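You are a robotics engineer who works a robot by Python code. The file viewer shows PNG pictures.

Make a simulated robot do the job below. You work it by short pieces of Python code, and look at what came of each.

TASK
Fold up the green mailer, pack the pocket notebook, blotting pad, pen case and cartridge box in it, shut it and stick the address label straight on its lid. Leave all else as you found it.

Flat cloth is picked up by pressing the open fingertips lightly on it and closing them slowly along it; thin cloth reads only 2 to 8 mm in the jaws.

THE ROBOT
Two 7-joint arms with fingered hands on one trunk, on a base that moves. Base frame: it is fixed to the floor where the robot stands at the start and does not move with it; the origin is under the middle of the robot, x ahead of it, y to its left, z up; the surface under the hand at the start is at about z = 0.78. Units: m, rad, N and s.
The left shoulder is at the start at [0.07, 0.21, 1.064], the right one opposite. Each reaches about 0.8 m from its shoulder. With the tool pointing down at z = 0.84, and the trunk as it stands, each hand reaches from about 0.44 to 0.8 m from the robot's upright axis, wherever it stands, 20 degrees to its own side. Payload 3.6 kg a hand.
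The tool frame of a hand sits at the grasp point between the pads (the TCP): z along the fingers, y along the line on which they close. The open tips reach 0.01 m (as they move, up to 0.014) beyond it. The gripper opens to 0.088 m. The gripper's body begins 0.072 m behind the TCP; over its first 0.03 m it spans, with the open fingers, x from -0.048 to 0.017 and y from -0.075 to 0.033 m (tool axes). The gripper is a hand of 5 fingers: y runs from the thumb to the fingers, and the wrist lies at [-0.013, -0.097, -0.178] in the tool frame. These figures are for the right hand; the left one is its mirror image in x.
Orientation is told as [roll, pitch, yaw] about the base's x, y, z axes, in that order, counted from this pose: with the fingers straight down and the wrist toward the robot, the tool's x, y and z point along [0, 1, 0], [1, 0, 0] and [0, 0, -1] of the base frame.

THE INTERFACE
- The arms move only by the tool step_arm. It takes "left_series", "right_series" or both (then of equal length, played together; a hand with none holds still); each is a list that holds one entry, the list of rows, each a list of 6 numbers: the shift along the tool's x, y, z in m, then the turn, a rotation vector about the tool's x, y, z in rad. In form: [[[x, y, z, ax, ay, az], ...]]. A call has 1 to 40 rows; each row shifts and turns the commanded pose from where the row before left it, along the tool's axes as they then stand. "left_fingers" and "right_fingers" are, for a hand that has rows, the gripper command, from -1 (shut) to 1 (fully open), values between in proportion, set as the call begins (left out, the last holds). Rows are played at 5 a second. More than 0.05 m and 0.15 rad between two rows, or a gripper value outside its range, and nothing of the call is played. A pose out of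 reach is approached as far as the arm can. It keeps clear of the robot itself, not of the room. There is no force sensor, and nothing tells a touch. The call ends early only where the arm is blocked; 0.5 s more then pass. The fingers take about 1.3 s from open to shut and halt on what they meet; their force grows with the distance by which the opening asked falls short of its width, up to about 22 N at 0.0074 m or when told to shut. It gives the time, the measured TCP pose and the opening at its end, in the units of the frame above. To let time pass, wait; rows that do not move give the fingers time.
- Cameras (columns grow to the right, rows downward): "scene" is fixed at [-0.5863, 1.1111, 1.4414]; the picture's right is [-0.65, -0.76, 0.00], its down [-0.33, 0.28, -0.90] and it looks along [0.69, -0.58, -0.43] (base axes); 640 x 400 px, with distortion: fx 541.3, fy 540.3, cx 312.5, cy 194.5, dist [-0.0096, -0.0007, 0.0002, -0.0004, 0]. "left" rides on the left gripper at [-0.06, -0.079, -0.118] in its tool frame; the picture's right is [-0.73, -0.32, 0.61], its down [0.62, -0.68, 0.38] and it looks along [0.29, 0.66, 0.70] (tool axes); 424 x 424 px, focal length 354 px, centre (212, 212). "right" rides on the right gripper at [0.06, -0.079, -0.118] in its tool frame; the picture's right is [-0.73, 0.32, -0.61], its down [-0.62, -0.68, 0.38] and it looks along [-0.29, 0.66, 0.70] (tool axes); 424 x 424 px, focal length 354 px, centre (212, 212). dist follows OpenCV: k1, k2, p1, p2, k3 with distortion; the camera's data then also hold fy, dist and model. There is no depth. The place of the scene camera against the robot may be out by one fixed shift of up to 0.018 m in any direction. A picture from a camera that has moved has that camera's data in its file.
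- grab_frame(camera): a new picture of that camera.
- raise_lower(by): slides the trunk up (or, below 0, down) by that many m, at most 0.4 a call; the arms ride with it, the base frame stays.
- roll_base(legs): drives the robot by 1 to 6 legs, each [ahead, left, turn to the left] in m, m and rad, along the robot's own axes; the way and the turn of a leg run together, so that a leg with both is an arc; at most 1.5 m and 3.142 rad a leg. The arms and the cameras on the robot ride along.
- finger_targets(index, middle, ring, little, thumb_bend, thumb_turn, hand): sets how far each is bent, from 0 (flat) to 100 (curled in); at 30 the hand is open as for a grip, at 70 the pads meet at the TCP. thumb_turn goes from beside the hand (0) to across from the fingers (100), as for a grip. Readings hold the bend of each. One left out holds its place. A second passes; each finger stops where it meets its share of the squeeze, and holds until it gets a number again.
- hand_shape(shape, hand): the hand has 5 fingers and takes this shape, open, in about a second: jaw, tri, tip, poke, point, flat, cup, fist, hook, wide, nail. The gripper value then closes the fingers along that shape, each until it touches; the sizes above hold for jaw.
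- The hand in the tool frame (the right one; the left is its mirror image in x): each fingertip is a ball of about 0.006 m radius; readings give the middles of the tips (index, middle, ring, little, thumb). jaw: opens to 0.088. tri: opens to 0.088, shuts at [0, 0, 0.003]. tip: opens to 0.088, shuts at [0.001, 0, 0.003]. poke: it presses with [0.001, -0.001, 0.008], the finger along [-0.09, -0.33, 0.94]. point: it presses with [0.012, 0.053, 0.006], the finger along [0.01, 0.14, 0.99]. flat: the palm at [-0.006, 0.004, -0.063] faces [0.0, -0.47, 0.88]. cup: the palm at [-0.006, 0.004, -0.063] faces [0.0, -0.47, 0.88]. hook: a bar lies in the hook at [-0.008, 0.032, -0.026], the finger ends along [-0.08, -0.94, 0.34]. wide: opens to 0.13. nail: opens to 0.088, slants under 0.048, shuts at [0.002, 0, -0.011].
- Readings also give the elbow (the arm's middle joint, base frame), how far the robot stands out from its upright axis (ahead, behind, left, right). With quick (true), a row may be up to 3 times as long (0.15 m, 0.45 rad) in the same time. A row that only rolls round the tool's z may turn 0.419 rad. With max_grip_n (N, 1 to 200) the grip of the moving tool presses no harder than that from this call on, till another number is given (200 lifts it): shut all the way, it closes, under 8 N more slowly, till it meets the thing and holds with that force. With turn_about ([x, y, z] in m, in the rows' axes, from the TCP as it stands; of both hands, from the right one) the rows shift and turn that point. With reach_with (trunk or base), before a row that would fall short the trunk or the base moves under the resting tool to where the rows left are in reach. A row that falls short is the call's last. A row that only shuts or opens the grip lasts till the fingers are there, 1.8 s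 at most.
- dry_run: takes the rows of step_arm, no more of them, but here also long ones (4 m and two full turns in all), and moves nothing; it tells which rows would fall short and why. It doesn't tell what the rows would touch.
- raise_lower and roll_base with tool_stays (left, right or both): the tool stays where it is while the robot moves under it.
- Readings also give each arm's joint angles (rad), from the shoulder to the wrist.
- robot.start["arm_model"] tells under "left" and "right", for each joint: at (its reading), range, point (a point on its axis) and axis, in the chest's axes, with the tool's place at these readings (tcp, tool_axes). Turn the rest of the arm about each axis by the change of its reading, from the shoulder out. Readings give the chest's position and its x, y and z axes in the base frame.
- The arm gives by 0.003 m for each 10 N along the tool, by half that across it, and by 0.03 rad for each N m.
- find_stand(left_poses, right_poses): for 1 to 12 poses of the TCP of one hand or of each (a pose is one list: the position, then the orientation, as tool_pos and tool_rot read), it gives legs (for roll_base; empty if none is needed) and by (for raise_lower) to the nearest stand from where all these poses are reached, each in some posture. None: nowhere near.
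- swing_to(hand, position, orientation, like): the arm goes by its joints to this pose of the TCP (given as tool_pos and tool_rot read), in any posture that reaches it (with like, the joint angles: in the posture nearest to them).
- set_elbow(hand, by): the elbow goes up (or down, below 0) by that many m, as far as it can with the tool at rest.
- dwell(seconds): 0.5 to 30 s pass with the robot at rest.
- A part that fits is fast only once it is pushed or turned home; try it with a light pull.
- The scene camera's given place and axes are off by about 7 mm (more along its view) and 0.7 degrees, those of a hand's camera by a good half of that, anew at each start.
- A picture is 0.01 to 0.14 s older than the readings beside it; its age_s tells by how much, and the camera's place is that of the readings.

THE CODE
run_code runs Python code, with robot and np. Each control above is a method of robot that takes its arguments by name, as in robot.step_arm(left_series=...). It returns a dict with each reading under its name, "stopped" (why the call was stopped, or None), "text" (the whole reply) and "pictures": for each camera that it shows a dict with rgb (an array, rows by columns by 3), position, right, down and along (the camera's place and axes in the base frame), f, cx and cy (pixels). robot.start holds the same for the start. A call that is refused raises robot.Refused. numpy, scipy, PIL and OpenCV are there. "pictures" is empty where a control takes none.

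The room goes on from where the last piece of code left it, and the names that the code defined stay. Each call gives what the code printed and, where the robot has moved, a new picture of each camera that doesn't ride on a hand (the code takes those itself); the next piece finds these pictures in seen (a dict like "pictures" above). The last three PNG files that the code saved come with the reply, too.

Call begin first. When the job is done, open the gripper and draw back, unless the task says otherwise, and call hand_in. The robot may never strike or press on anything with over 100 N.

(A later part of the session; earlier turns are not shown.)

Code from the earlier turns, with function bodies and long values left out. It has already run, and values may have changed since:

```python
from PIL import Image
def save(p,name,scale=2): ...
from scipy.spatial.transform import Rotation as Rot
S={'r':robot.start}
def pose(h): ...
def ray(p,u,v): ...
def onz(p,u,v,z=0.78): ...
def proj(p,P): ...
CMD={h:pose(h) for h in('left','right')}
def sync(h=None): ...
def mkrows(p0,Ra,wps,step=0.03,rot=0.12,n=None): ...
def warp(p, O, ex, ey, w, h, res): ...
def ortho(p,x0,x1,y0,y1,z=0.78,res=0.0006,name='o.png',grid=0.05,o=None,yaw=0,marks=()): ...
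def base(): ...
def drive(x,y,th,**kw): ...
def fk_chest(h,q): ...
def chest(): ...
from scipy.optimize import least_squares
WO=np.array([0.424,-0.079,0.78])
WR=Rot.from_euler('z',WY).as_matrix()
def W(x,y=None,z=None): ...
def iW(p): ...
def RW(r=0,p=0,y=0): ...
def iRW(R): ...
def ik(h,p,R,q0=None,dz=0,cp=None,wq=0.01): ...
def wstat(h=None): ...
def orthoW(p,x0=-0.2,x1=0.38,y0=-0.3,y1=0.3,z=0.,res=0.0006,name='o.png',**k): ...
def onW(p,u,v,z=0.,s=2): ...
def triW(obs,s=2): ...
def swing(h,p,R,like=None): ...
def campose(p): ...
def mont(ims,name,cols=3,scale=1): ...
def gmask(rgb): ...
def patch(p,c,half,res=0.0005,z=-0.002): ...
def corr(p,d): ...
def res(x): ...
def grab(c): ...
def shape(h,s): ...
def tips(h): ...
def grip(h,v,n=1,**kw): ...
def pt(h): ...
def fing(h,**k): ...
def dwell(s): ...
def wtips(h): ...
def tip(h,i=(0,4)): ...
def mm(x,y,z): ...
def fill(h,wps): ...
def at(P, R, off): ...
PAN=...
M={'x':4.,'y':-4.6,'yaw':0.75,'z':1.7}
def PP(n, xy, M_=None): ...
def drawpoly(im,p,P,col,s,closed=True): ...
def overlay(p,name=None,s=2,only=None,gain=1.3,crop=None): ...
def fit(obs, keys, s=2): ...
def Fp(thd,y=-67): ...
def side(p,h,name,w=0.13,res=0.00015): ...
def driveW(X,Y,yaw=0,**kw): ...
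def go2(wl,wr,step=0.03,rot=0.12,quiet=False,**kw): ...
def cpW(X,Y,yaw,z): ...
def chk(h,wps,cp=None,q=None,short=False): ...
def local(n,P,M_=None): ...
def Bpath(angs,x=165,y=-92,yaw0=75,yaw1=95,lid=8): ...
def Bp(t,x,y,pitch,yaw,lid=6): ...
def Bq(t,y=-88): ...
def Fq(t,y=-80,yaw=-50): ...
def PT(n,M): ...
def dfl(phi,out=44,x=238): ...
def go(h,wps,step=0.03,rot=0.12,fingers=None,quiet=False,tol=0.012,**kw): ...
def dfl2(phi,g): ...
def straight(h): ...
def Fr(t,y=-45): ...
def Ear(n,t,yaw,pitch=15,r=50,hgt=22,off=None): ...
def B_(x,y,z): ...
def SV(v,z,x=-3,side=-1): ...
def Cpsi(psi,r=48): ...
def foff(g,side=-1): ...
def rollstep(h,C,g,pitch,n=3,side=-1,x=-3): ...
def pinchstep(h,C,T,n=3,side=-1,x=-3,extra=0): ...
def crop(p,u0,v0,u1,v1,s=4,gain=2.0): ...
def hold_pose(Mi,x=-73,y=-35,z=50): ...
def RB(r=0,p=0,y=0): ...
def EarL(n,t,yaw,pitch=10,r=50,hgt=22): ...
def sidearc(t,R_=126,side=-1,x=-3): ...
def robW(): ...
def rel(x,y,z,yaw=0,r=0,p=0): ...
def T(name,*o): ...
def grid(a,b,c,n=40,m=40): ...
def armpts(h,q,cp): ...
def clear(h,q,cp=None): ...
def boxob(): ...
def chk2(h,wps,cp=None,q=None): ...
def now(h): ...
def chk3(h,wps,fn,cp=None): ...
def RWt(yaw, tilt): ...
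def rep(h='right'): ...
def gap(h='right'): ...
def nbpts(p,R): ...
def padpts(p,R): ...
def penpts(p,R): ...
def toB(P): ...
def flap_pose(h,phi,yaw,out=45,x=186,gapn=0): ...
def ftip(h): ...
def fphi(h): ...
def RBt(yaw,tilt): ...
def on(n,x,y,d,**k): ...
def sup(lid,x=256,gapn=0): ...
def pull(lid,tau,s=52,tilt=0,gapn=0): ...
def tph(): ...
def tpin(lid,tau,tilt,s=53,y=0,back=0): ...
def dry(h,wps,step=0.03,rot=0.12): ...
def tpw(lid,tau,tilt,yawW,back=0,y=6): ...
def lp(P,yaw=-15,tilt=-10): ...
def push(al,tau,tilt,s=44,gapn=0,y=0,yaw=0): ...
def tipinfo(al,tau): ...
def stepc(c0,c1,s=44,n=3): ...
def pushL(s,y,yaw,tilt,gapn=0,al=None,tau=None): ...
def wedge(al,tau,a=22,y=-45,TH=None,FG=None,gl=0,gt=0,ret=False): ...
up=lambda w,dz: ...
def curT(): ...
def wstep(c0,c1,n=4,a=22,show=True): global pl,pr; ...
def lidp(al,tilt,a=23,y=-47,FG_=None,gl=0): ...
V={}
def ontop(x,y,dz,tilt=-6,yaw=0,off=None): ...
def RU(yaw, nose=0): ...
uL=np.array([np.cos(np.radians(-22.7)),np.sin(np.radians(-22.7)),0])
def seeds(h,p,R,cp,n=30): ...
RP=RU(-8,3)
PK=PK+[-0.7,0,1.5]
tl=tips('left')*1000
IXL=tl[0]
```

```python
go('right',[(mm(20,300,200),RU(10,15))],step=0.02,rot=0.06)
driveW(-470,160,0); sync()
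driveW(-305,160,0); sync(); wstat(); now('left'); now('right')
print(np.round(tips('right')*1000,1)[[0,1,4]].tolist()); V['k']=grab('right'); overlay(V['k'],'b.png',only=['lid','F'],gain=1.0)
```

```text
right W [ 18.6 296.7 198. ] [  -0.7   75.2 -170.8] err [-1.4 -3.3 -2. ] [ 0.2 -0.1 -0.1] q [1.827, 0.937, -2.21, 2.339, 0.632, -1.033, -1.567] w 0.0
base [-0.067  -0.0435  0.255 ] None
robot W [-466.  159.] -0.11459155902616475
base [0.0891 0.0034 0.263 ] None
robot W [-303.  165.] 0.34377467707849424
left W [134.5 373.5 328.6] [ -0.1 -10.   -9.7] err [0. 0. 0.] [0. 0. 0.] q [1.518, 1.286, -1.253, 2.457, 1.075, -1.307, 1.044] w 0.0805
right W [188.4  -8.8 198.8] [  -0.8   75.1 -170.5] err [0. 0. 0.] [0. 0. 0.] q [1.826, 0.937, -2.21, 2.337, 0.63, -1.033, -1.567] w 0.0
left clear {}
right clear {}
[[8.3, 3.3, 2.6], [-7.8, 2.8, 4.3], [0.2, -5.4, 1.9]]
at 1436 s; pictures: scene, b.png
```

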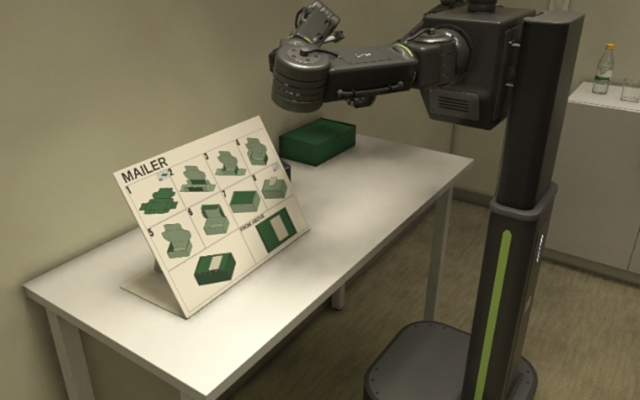

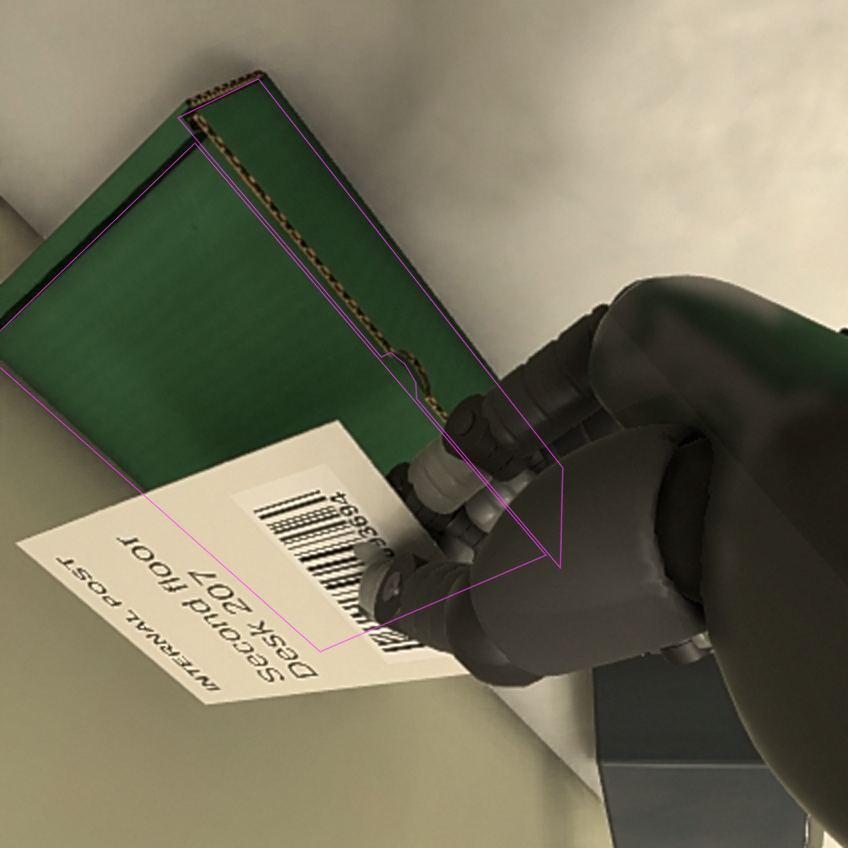

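```python
LL,LW=114.5,75.0
LCOR={'FR':(LL/2,-LW/2),'FL':(LL/2,LW/2),'NR':(-LL/2,-LW/2),'NL':(-LL/2,LW/2)}
def labpts(x,xy):  # x: centre W mm, yaw, nose-down, roll (deg)
    R=Rot.from_euler('ZYX',x[3:6],degrees=True).as_matrix(); xy=np.atleast_2d(np.array(xy,float))
    return x[:3]+np.c_[xy,np.zeros(len(xy))]@R.T
def labfit(obs,x0,pinch=True,s=2):
    pin=None
    if pinch:
        t=wtips('right')*1000; pin=(t[:2].mean(0)+t[4])/2
    def f(x):
        r=[]
        for p,n,u,v in obs:
            uv=(np.array([u,v])+0.5)/s-0.5
            if isinstance(n,str): r+=list(proj(p,W(labpts(x,LCOR[n])/1000))[0]-uv)
            else:
                o,d=ray(p,*uv); A,B=W(labpts(x,[LCOR[k] for k in n])/1000)-o; nn=np.cross(A,B); r.append(nn@d/np.linalg.norm(nn)*p['f'])
        if pin is not None:
            R=Rot.from_euler('ZYX',x[3:6],degrees=True).as_matrix(); r.append(0.5*((pin-x[:3])@R[:,2]))
        return np.array(r)
    q=least_squares(f,x0); print('label',np.round(q.x,1),'res',np.round(q.fun,1)); return q.x
def labdraw(im,p,x,s=2):
    drawpoly(im,p,labpts(x,[LCOR[k] for k in ['FR','FL','NL','NR']]),(255,0,0),s); return im
p=V['k']
xl=labfit([(p,'FR',16,544),(p,'FL',207,704),(p,'NR',338,420),(p,('FL','NL'),460,675),(p,('NR','NL'),435,553)],np.array([230,-10,190,-5,12,0.]))
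pc,Rc=pose('right'); Rl=Rot.from_euler('ZYX',xl[3:6],degrees=True).as_matrix()
LT=(Rc.T@(mm(*xl[:3])-pc)*1000,Rc.T@WR@Rl); print(np.round(LT[0],1),np.round(LT[1],3))
wl=[(mm(200,260,260),RWt(-40,-10)),at((325,110,190),RWt(-50,-10),IXL)]
chk2('left',wl); go('left',wl,step=0.03)
pl=grab('left'); Image.fromarray(labdraw(overlay(pl,None,only=['lid','F'],gain=1.0),pl,xl)).save('a.png')
```

```text
label [232.6 -15.4 192.9  -4.7   8.5  -0.9] res [ 0.6 -0.2 -1.   0.1 -1.1  0.9 -0.3  1.9  0.1]
[14.5 -5.2 42.4] [[ 0.255 -0.967  0.02 ]
 [-0.103 -0.048 -0.994]
 [ 0.961  0.252 -0.112]]
[200. 260. 260.] [  0. -10. -40.] [ 1.49  0.95 -1.51  2.1   1.1  -0.87  0.6 ] 0.000 0.000 m0.42 {}
[298. 160. 178.] [  0. -10. -50.] [ 1.25  0.47 -1.38  1.46  1.2  -0.76  0.12] 0.000 0.000 m0.65 {'board': (54, 'fore'), 'wall': (27, 'kn')}
left W [299.4 159.2 177.8] [ -0.2 -10.  -50. ] err [ 1.  -0.8 -0.3] [-0.1  0.1 -0. ] q [1.288, 0.478, -1.442, 1.475, 1.206, -0.726, 0.157] w 0.0805
at 1439 s; pictures: scene, a.png
```

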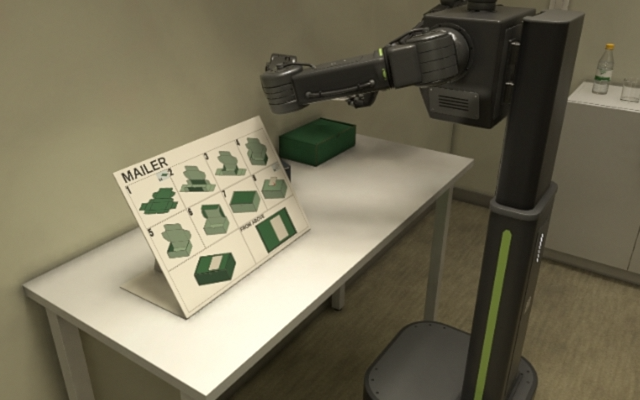

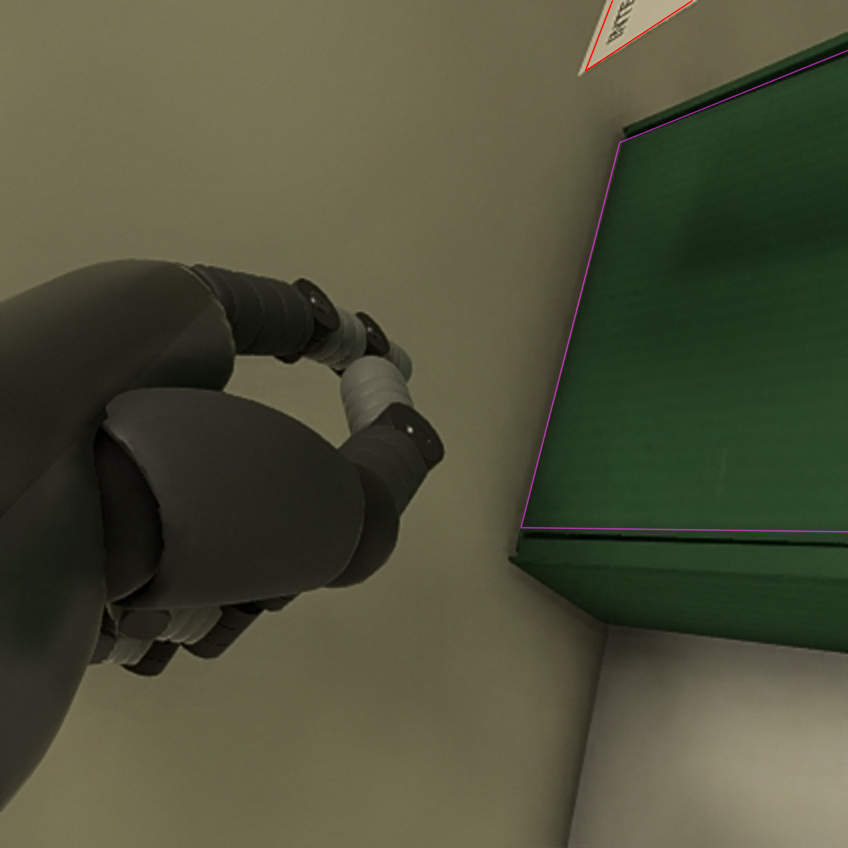

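```python
def labpose(x,y,zW,beta,yaw=None,LT_=None):
    LT_=LT if LT_ is None else LT_
    Rl=Rot.from_euler('ZYX',[M['yaw'] if yaw is None else yaw,beta,0],degrees=True).as_matrix()
    E=B_(x,y,0); E[2]=zW; c=E-Rl@[LL/2,0,0]
    R=WR@Rl@LT_[1].T
    return (mm(*c)-R@LT_[0]/1000,R)
def labnow():
    pc,Rc=pose('right'); c=iW(pc+Rc@LT[0]/1000)*1000; return np.r_[c,Rot.from_matrix(WR.T@Rc@LT[1]).as_euler('ZYX',degrees=True)]
w=labpose(56,-20,76+15,15)
chk2('right',[labpose(30,-20,130,13),w])
go('right',[labpose(30,-20,130,13),w],step=0.012,rot=0.05); dwell(0.5)
print(np.round(labnow(),1))
pl=grab('left'); pr=grab('right')
Image.fromarray(labdraw(overlay(pl,None,only=['lid','F'],gain=1.0),pl,labnow())).save('a.png')
Image.fromarray(labdraw(overlay(pr,None,only=['lid','F'],gain=1.0),pr,labnow())).save('b.png')
```

```text
[226. -20. 152.] [  -7.   71. -171.] [ 1.33  1.01 -1.73  2.1   0.75 -0.96 -2.04] 0.000 0.000 m0.41 {}
[252. -19. 117.] [  -7.   69. -172.] [ 1.27  0.93 -1.71  1.92  0.79 -0.89 -2.11] 0.000 0.000 m0.52 {'box': (44, 'kn')}
right W [255.5 -20.3 117.8] [  -7.3   69.3 -171.2] err [ 3. -1.  1.] [-0.  -0.4  0.1] q [1.676, 0.838, -2.224, 1.939, 0.777, -0.693, -1.838] w 0.0
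[299.4 -22.4 107.4   1.   14.6  -0. ]
at 1442 s; pictures: scene, a.png, b.png
```

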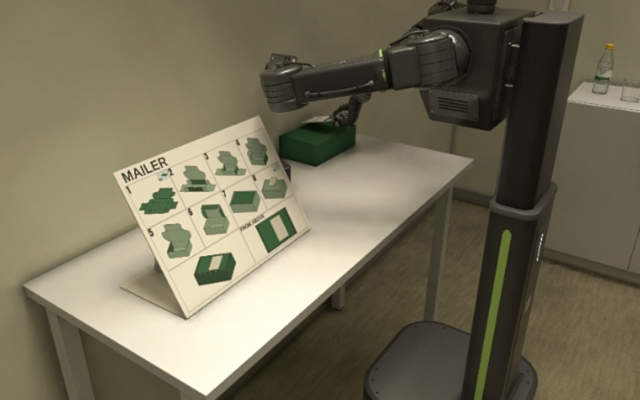

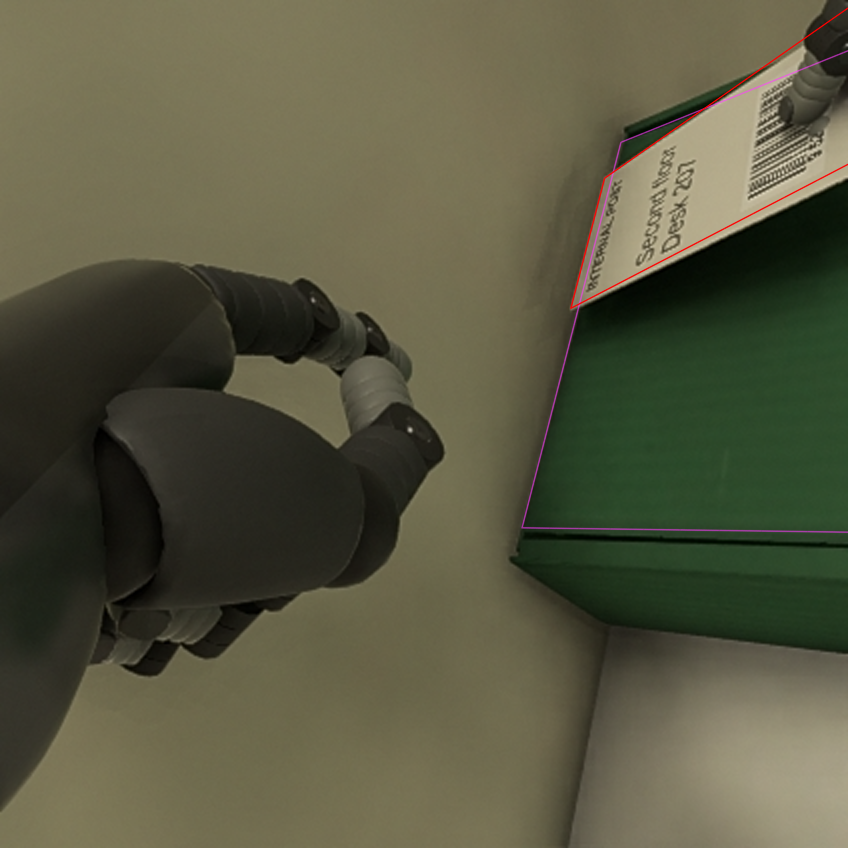

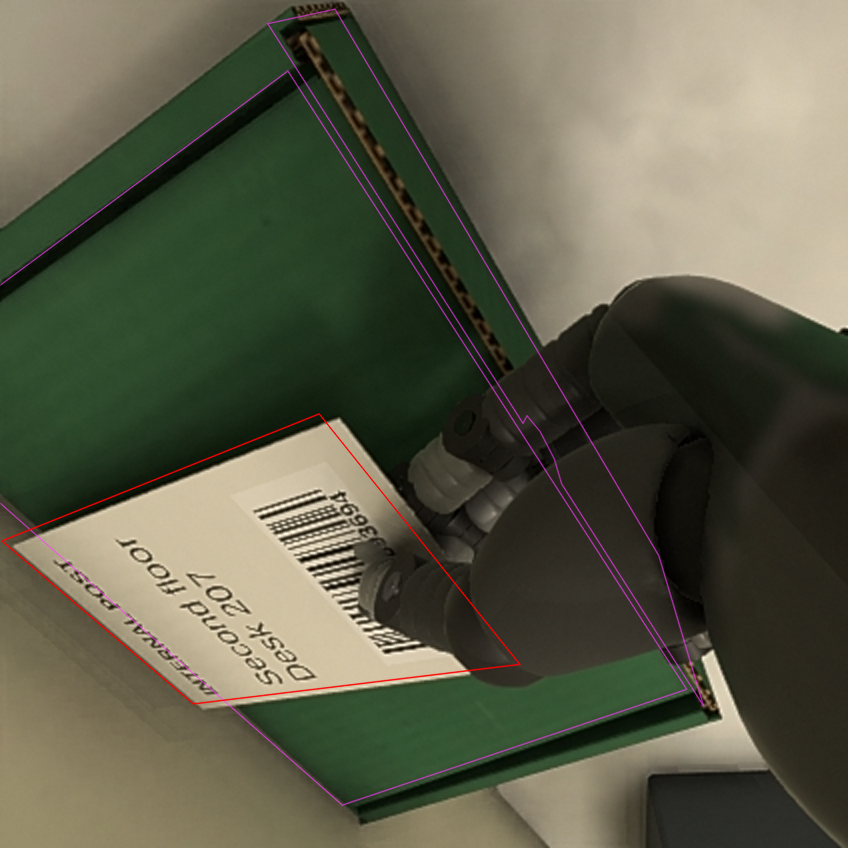

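```python
pc,Rc=pose('right'); print('cam in tool now',np.round(Rc.T@(np.array(pr['position'])-pc)*1000,1))
Image.fromarray(crop(pr,0,0,424,424,s=3,gain=1.5)).save('b.png')
Image.fromarray(crop(pl,240,0,424,300,s=4,gain=1.5)).save('a.png')
```

```text
cam in tool now [  57.4  -76.2 -119.6]
at 1442 s; pictures: b.png, a.png
```

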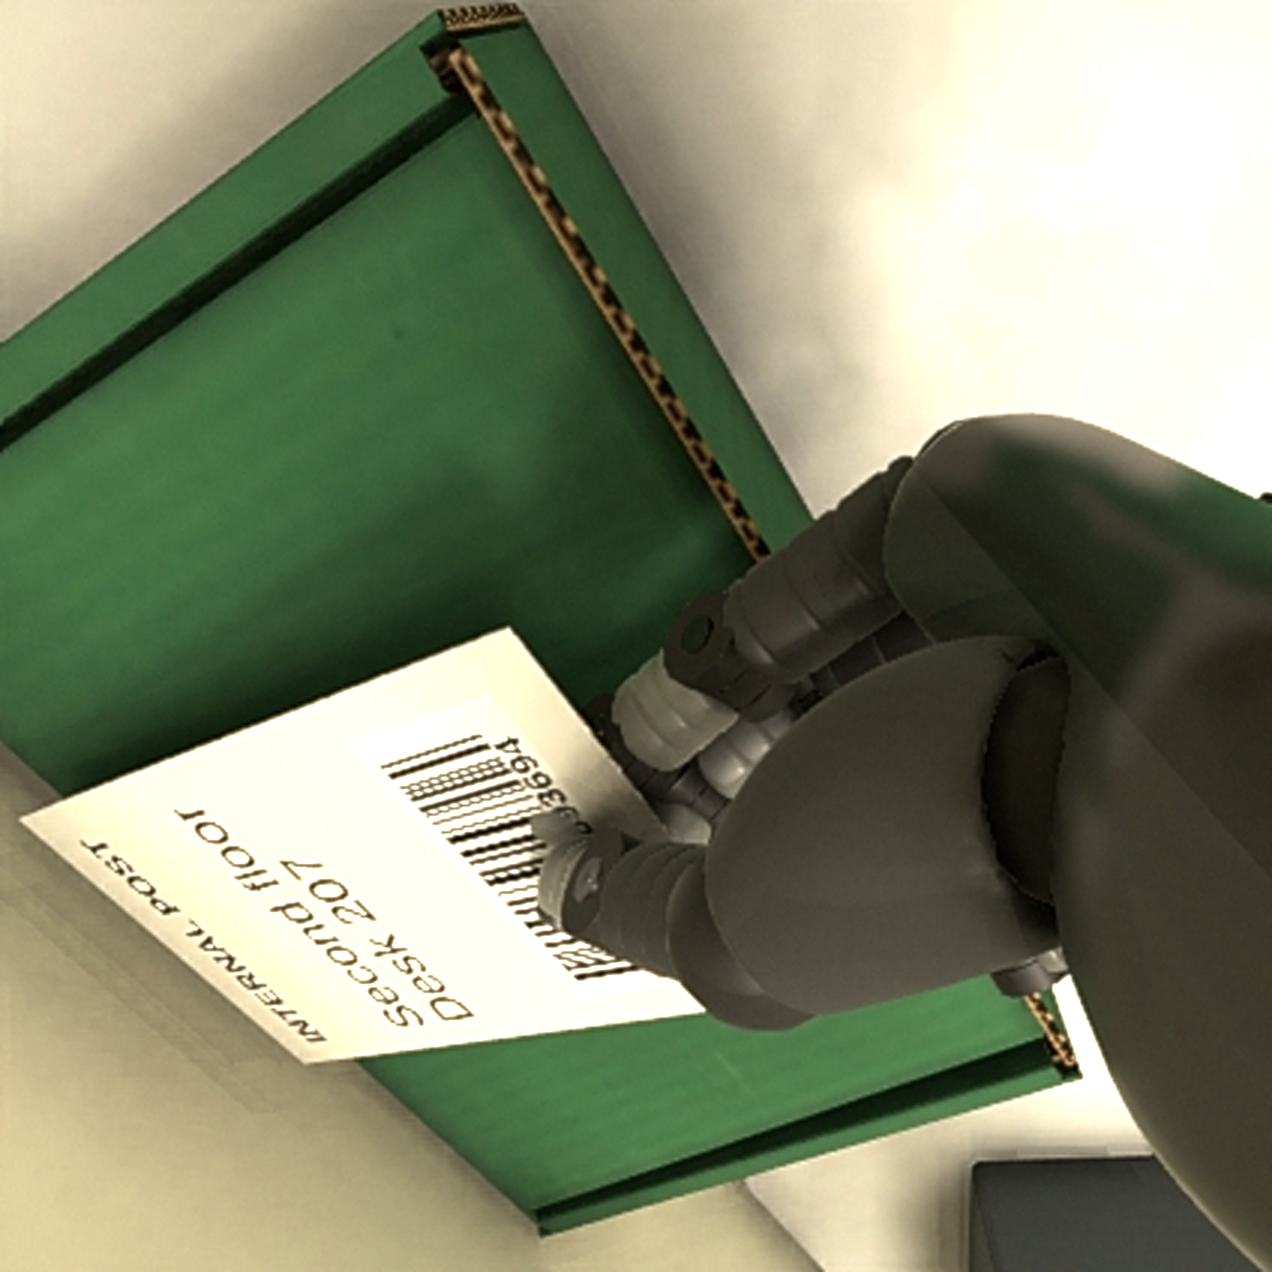

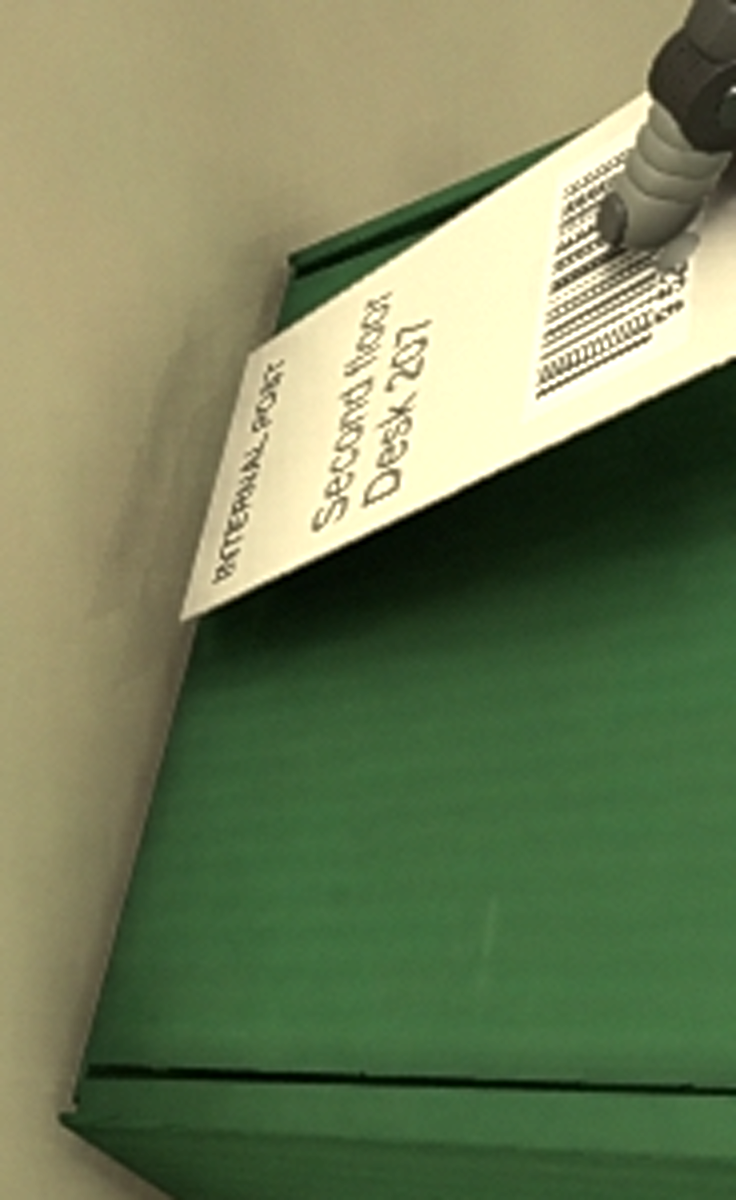

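```python
print('cam in tool k',np.round(V['k']['tcp'][1].T@(np.array(V['k']['position'])-V['k']['tcp'][0])*1000,1))
def boxfit(obs,x0,s=3,free=(0,1,2,3)):
    x0=np.array(x0,float)
    def pts(x,P): 
        return np.array([x[0],x[1],x[2]])+np.atleast_2d(np.array(P,float))@Rot.from_euler('z',x[3],degrees=True).as_matrix().T
    def f(xx):
        x=x0.copy(); x[list(free)]=xx; r=[]
        for p,P,u,v in obs:
            uv=(np.array([u,v])+0.5)/s-0.5; P=np.array(P,float)
            if P.ndim==1: r+=list(proj(p,W(pts(x,P)/1000))[0]-uv)
            else:
                o,d=ray(p,*uv); A,B=W(pts(x,P)/1000)-o; nn=np.cross(A,B); r.append(nn@d/np.linalg.norm(nn)*p['f'])
        return np.array(r)
    q=least_squares(f,x0[list(free)]); x=x0.copy(); x[list(free)]=q.x; print('box',np.round(x,1),'res',np.round(q.fun,1)); return x
print(PAN['sL'],PAN['oL'],PAN['F'][3])
print(np.round([toB(P) for P in PP('sL',PAN['sL'][3])],1).tolist())
RE=[(-70,-119.7,77),(70,-119.7,77)]; LE=[(-70,119.7,77),(70,119.7,77)]; FT=[(-70.5,-100,74.7),(-70.5,100,74.7)]; BE=[(72.3,-100,76),(72.3,100,76)]
bx=boxfit([(pr,RE,0,342),(pr,RE,436,12),(pr,LE,545,1236),(pr,LE,1080,1077),(pr,FT,457,57),(pr,FT,762,550),(pr,FT,1063,1058),(pr,BE,2,744),(pr,BE,360,1060),(pr,BE,535,1213)],[295,-2,0,0.9])
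xl=labfit([(pr,'FR',19,821),(pr,'FL',308,1064),(pr,'NR',510,627),(pr,('FL','NL'),700,1014),(pr,('NR','NL'),660,829)],labnow(),s=3)
xl2=labfit([(pr,'FR',19*2/3,821*2/3),(pr,'FL',308*2/3,1064*2/3),(pr,'NR',510*2/3,627*2/3),(pr,('FL','NL'),700*2/3,1014*2/3),(pr,('NR','NL'),660*2/3,829*2/3),(pl,'FR',480+249/2,353/2),(pl,'FL',480+180/2,623/2),(pl,('FL','NL'),480+730/2,363/2),(pl,('FR','NR'),480+645/2,93/2)],labnow(),s=2)
print(labpts(xl,[LCOR['FR'],LCOR['FL']]),labpts(xl2,[LCOR['FR'],LCOR['FL']]))
```

```text
cam in tool k [  60.9  -76.5 -119.9]
('oL', (0, 191), (1, 0), [(-68.5, 191), (-68.5, 197.5), (68.5, 197.5), (68.5, 191)]) ('base', (0, 118), (1, 0), [(-73, 118), (-73, 191), (73, 191), (73, 118)]) [(-72, -115.5), (-144, -115.5), (-144, -11), (-136, -8), (-133, 0), (-136, 8), (-144, 11), (-144, 115.5), (-72, 115.5)]
[[-68.5, 118.0, 74.7], [-68.5, 111.5, 74.7], [68.5, 111.5, 74.7], [68.5, 118.0, 74.7]]
box [292.1   2.   -2.9   0.3] res [ 0.2 -0.3  0.   0.5  0.2 -1.2  1.   1.5 -0.1 -1.2]
label [297.  -19.7 107.9   1.1  14.2  -0. ] res [ 0.4 -0.1 -0.8  0.  -0.9  0.7 -0.3  1.5  0.2]
label [297.5 -19.3 107.4   0.8  13.7  -0.3] res [-0.2  0.4 -1.4 -0.  -0.2  1.1  0.4  1.7  0.3  1.5  0.7  0.1  1.5 -0.1
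  0.6]
[[353.2073 -56.1587  93.9053]
 [351.7805  18.8278  93.9013]] [[353.6649 -56.0255  94.0223]
 [352.4786  18.964   93.6156]]
at 1442 s; pictures: none, as the robot has not moved
```

```python
def relmove(dx=0,dy=0,dz=0,dyaw=0,dbeta=0,piv=None):
    p,R=CMD['right']; P=iW(p)*1000
    if piv is None: piv=iW(p+R@(LT[0]+LT[1]@[LL/2,0,0])/1000)*1000
    Q=Rot.from_euler('ZY',[dyaw,dbeta],degrees=True).as_matrix()
    return (mm(*(piv+Q@(P-piv)+[dx,dy,dz])),WR@Q@WR.T@R)
pc,Rc=pose('right'); Rl=Rot.from_euler('ZYX',xl[3:6],degrees=True).as_matrix()
LT=(Rc.T@(mm(*xl[:3])-pc)*1000,Rc.T@WR@Rl)
go('right',[relmove(-2.8,1,-4,-0.5,3.8)],step=0.004,rot=0.03)
go('right',[relmove(0,0,-12)],step=0.003); dwell(0.5)
pl=grab('left'); pr=grab('right')
Image.fromarray(crop(pr,0,0,424,424,s=3,gain=1.5)).save('b.png')
Image.fromarray(crop(pl,240,0,424,300,s=4,gain=1.5)).save('a.png')
```

```text
right W [250.8 -19.3 118.8] [  -8.8   65.2 -173.3] err [-0.7 -1.8 -0.3] [ 0.  -0.1  0. ] q [1.698, 0.833, -2.194, 1.927, 0.955, -0.723, -1.955] w 0.0
right W [251.8 -17.4 108.8] [  -8.7   65.1 -173.1] err [0.2 0.1 1.7] [-0.1  0.1 -0. ] q [1.667, 0.822, -2.192, 1.909, 0.923, -0.712, -1.936] w 0.0
at 1446 s; pictures: scene, b.png, a.png
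```

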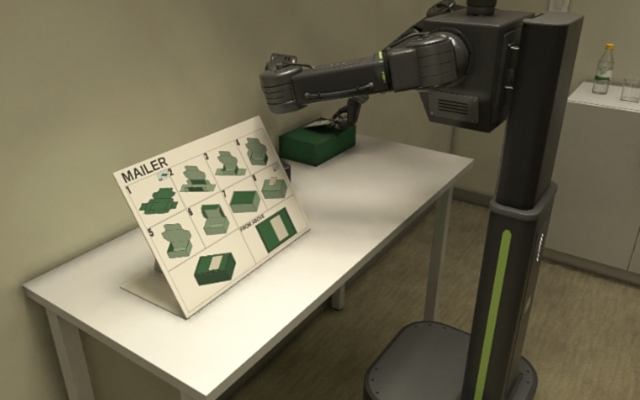

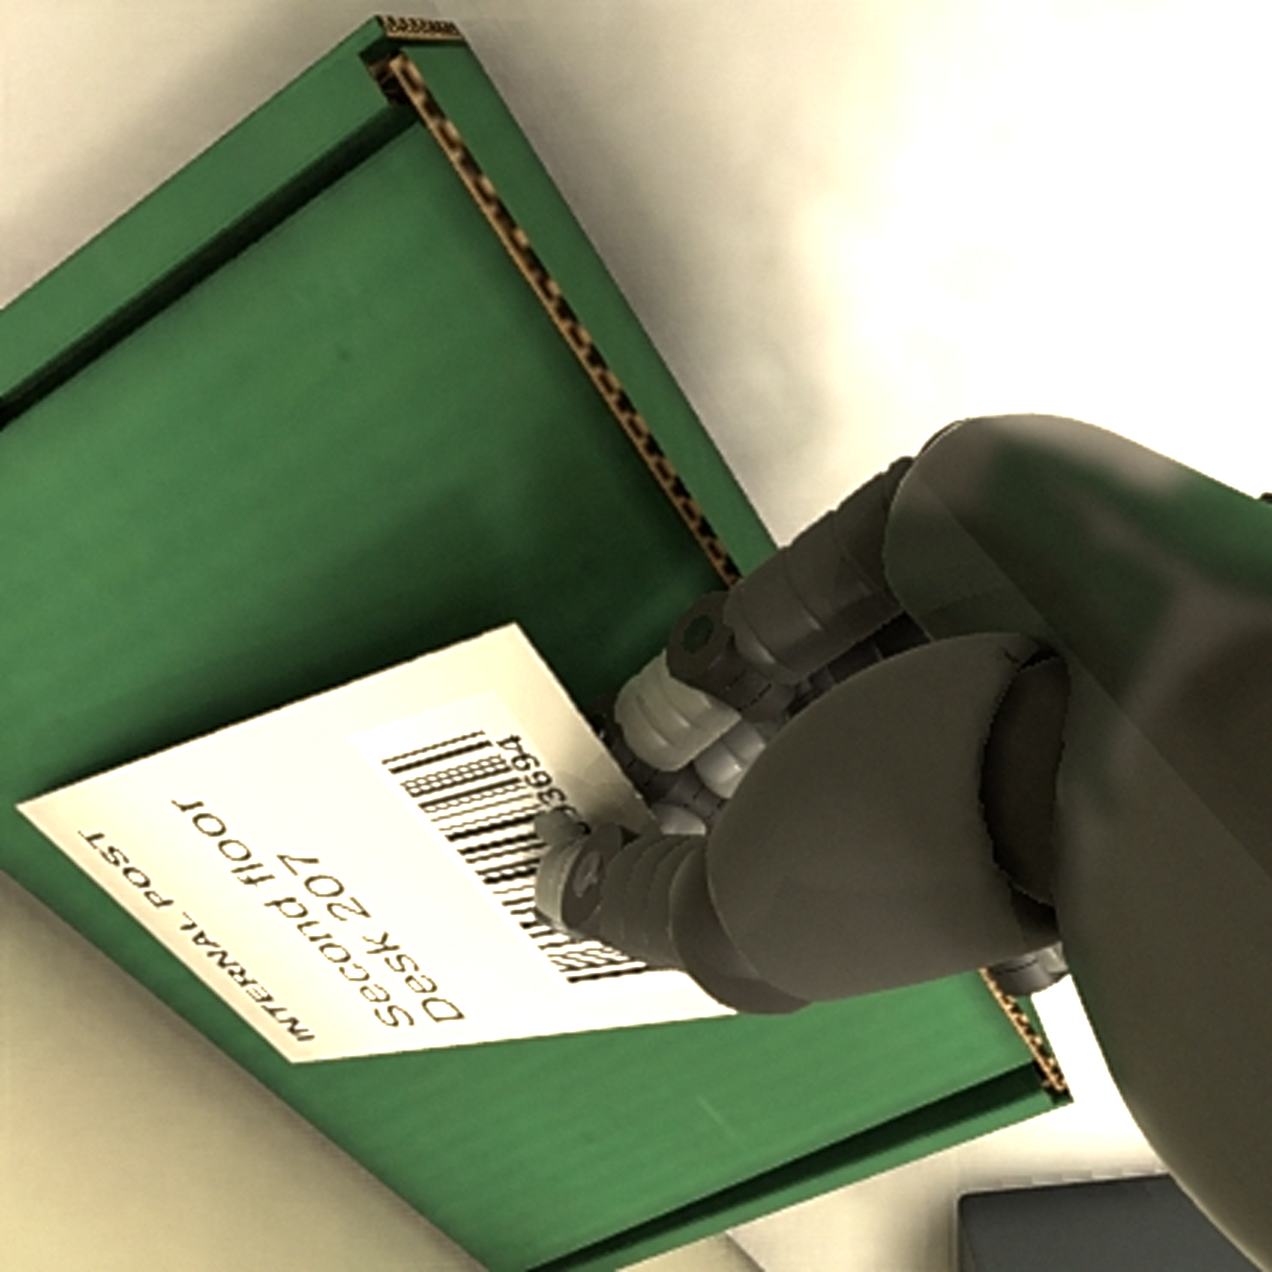

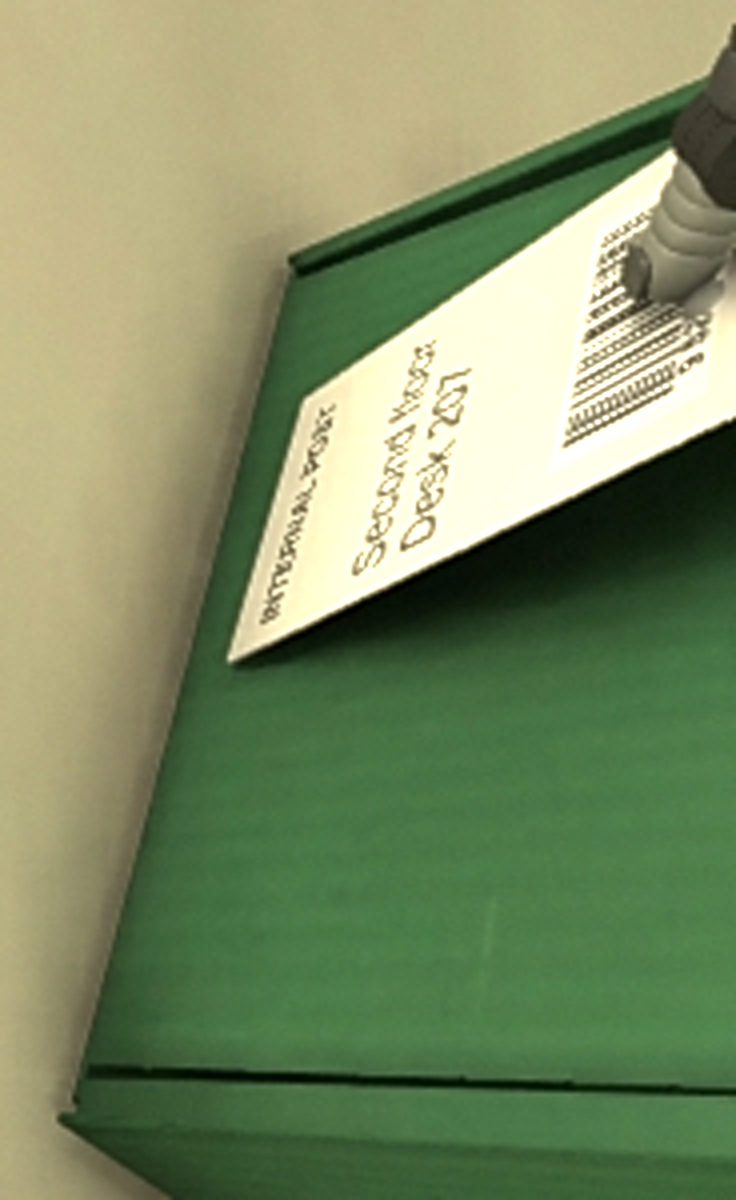

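```python
bx=boxfit([(pr,RE,0,310),(pr,RE,376,17),(pr,LE,620,1271),(pr,LE,1072,1101),(pr,FT,402,65),(pr,FT,733,580),(pr,FT,1057,1085),(pr,BE,2,872),(pr,BE,250,1080),(pr,BE,485,1270)],[295,-2,0,0.9])
xl=labfit([(pr,'FR',16,806),(pr,'FL',294,1064),(pr,'NR',516,623),(pr,('FL','NL'),735,1013),(pr,('NR','NL'),655,820)],labnow(),s=3)
def relb(P,bx): return np.round((np.atleast_2d(P)-bx[:3])@Rot.from_euler('z',bx[3],degrees=True).as_matrix(),1)
print(relb(labpts(xl,[LCOR[k] for k in ['FR','FL','NL','NR']]),bx), xl[3]-bx[3])
# left picture: crop offset 240 px, scale 4
Lp=lambda u,v:(960+u,v)
bl=boxfit([(pl,RE,*Lp(290,257)),(pl,RE,*Lp(700,80)),(pl,LE,*Lp(62,1119)),(pl,LE,*Lp(730,1160)),(pl,BE,*Lp(288,285)),(pl,BE,*Lp(190,660)),(pl,BE,*Lp(85,1065))],[295,-2,0,0.9],s=4)
for zz in (76,78,80):
    A=[iW(onz(pl,(960+u+.5)/4-.5,(v+.5)/4-.5,WO[2]+(zz+bl[2])/1000))*1000 for u,v in [(302,398),(228,663)]]; print(zz,relb(np.array(A),bl).tolist())
```

```text
box [290.6   1.5  -1.2  -0. ] res [-0.6 -0.1  0.2  1.7 -0.3 -0.5 -0.4  0.8  1.3  0.3]
label [293.4 -19.   96.   -0.8  18.    1.4] res [ 0.3  0.4 -0.6 -0.5 -0.4  0.1 -0.5  0.7  0.2]
[[ 56.4 -58.6  78.6]
 [ 58.   16.3  80.3]
 [-50.9  17.8 115.7]
 [-52.5 -57.2 114. ]] -0.7717370457631743
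box [293.9  -1.   -3.7   0.3] res [-0.1  0.1  0.4 -0.3  0.3  0.1 -0.3]
76 [[59.7, -64.2, 76.0], [62.0, 13.3, 76.0]]
78 [[58.2, -61.6, 78.0], [60.4, 15.1, 78.0]]
80 [[56.6, -59.1, 80.0], [58.8, 16.9, 80.0]]
at 1446 s; pictures: none, as the robot has not moved
```

```python
p,R=relmove(0,0.7,0,1.0,0)
piv=iW(p+R@(LT[0]+LT[1]@[LL/2,0,0])/1000)*1000
Q=Rot.from_rotvec(np.radians(-1.0)*np.array([np.cos(np.radians(18)),0,-np.sin(np.radians(18))])).as_matrix()
go('right',[(mm(*(piv+Q@(iW(p)*1000-piv))),WR@Q@WR.T@R)],step=0.003,rot=0.02)
def pin(dz,x=50.5,y=-17,yaw=-45,tilt=-10): 
    P=B_(x,y,0); P[2]=74+2.9+5.7+dz
    return at(P,RWt(yaw,tilt),IXL)
wl=[pin(60,x=42,y=20),pin(25,x=48),pin(0)]
chk2('left',wl)
def mutual(ql,qr=None):
    A=armpts('left',ql,chest()); B=armpts('right',S['r']['right_joint angles'] if qr is None else qr,chest())
    return min((round(np.linalg.norm(a[0]-b[0])-a[1]-b[1]),a[2],b[2]) for a in A for b in B)
for w in wl: print(mutual(ik('left',*w)['q']))
dry('left',wl)
```

```text
right W [251.9 -20.6 107.1] [  -6.9   65.  -170.3] err [ 0.4 -2.2 -0.1] [ 0.1  0.1 -0.1] q [1.676, 0.82, -2.203, 1.904, 0.937, -0.707, -1.969] w 0.0
[306.  66. 131.] [  0. -10. -45.] [ 1.19  0.18 -1.41  1.23  0.93 -0.74  0.36] 0.000 0.000 m0.58 {'board': (68, 'upper')}
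[313.  29.  96.] [  0. -10. -45.] [ 1.14  0.02 -1.39  1.    0.9  -0.67  0.29] 0.000 0.000 m0.42 {}
[315.  30.  71.] [  0. -10. -45.] [ 1.09 -0.02 -1.38  0.91  0.91 -0.62  0.22] 0.000 0.000 m0.38 {'box': (47, 'body')}
(78, 'cam', 'body')
(36, 'cam', 'body')
(37, 'cam', 'body')
7
every row is in reach
left fingertips at the last pose, as now bent (base frame): [[0.76, -0.006, 0.859], [0.713, 0.043, 0.897], [0.718, 0.056, 0.9], [0.722, 0.065, 0.904], [0.733, 0.005, 0.877]]
at 1447 s; pictures: scene
```

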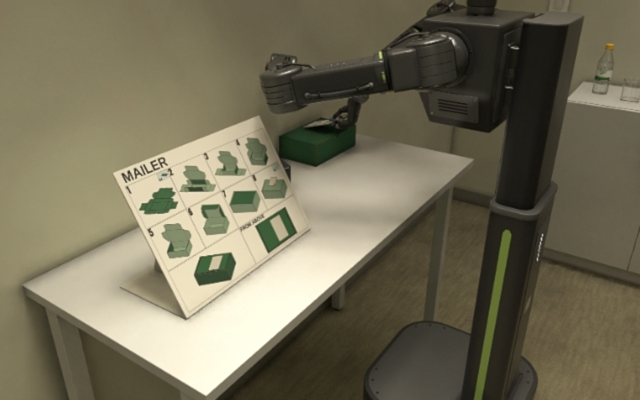

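```python
print(np.round(tips('left')*1000,1).tolist()); print([l for l in S['r']['text'].split('\n') if 'bend' in l][:4])
fing('left',thumb_bend=100)
print(np.round(tips('left')*1000,1).tolist()); save(grab('left'),'a.png')
fing('left',thumb_bend=100,thumb_turn=100)
print(np.round(tips('left')*1000,1).tolist()); save(grab('left'),'b.png')
```

```text
[[-11.0, 52.7, -0.8], [8.3, -6.5, -48.1], [20.9, -7.3, -51.7], [30.5, -7.9, -56.4], [-15.2, 26.0, -22.0]]
['left_bend: [29.0, 100.0, 100.0, 100.0, 99.0, 87.0]', 'right_bend: [69.0, 71.0, 100.0, 100.0, 70.0, 100.0]']
[[-11.0, 52.7, -0.8], [8.3, -6.5, -48.1], [20.9, -7.3, -51.7], [30.5, -7.9, -56.4], [-14.3, 29.6, -27.8]]
[[-11.0, 52.7, -0.8], [8.3, -6.5, -48.1], [20.9, -7.3, -51.7], [30.5, -7.9, -56.4], [-9.0, 31.7, -28.0]]
at 1448 s; pictures: scene, a.png, b.png
```

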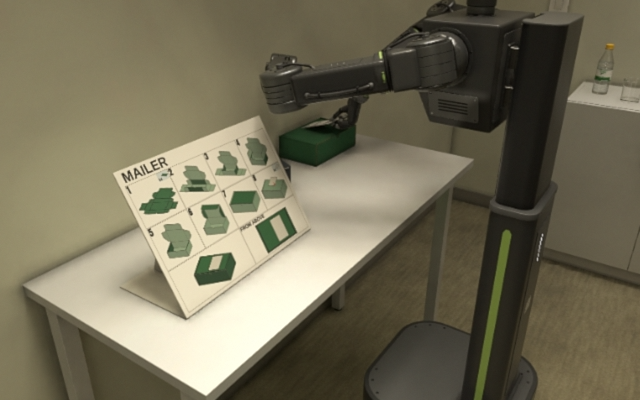

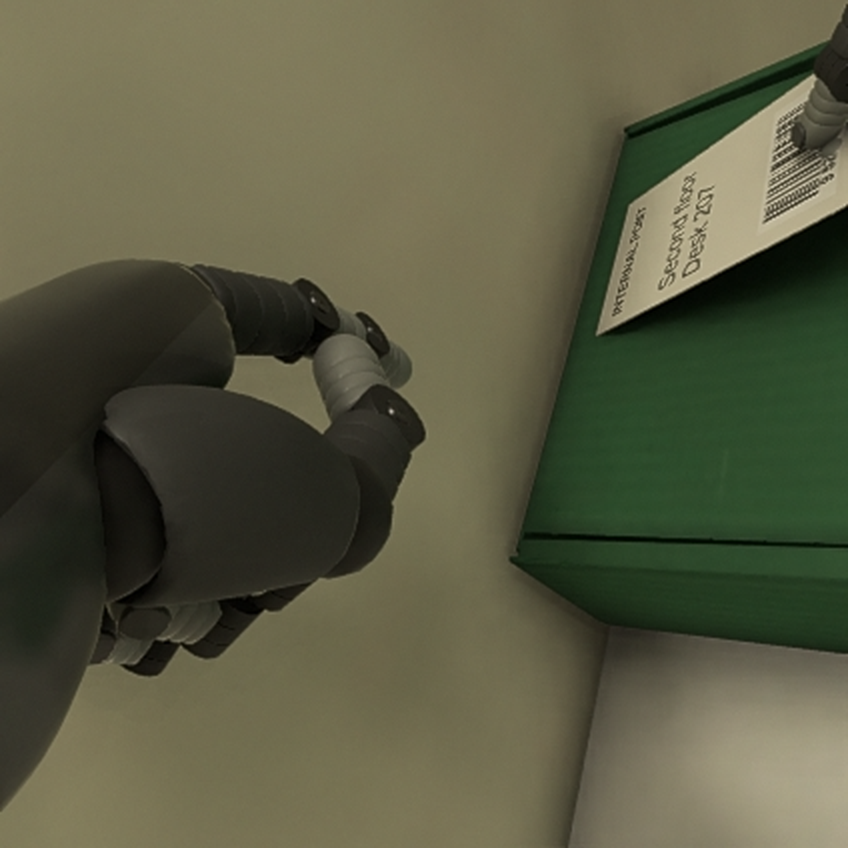

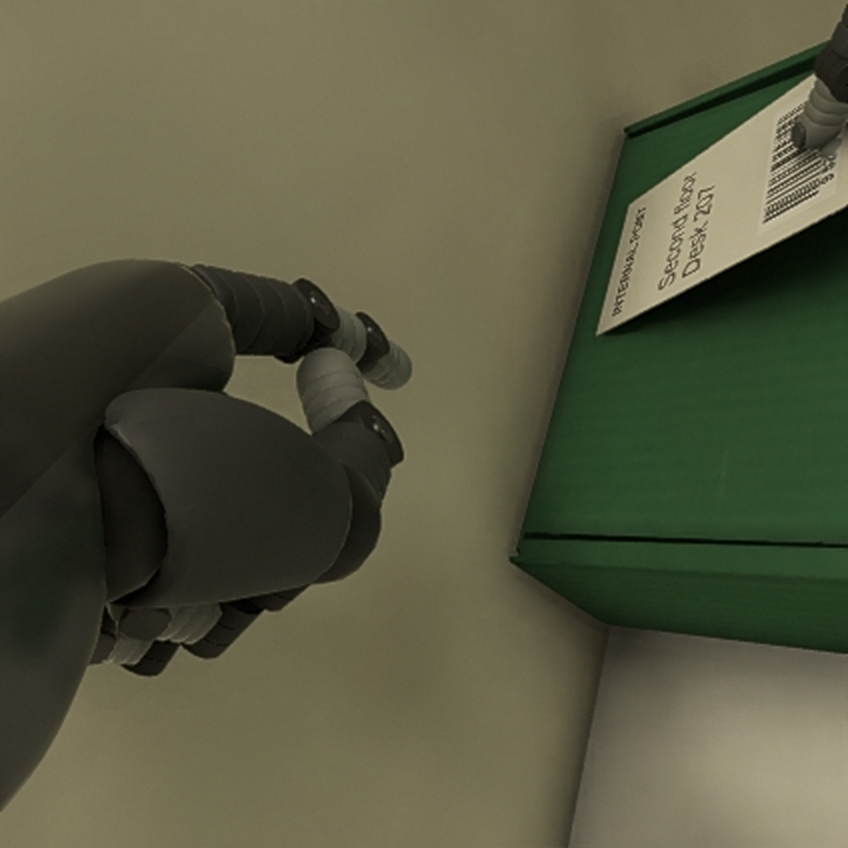

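```python
IXL=tips('left')[0]*1000
def pin(dz,x=49.5,y=-10,yaw=-42,tilt=-7): 
    P=B_(x,y,0); P[2]=74+2.9+5.7+dz
    return at(P,RWt(yaw,tilt),IXL)
go('left',[pin(70,x=36,y=30),pin(35,x=44)],step=0.02)
go('left',[pin(15)],step=0.006); dwell(0.5); wstat()
print(np.round(wtips('left')[0]*1000,1))
pl=grab('left'); pr=grab('right')
Image.fromarray(crop(pr,0,0,424,424,s=3,gain=1.5)).save('b.png')
Image.fromarray(crop(pl,0,0,424,424,s=3,gain=1.5)).save('a.png')
```

```text
left W [308.2  30.6 110.2] [ -0.1  -7.  -42.1] err [ 0.3 -1.5 -0.2] [-0.1  0.  -0.1] q [1.23, 0.024, -1.536, 1.038, 0.944, -0.695, 0.461] w 0.0207
left W [313.2  31.1  90.7] [ -0.2  -7.  -42.2] err [-0.2 -1.   0.3] [-0.2  0.1 -0.3] q [1.199, -0.012, -1.538, 0.948, 0.963, -0.648, 0.403] w 0.0207
left W [313.3  31.6  90.4] [ -0.2  -7.2 -42.2] err [-0.1 -0.5  0. ] [-0.2 -0.  -0.2] q [1.199, -0.012, -1.538, 0.948, 0.962, -0.646, 0.405] w 0.0207
right W [251.8 -21.  106.9] [  -7.    65.  -170.5] err [ 0.3 -2.6 -0.3] [ 0.2  0.1 -0.1] q [1.651, 0.813, -2.203, 1.888, 0.913, -0.696, -1.955] w 0.0
[344.6 -11.6  97.8]
at 1453 s; pictures: scene, b.png, a.png
```

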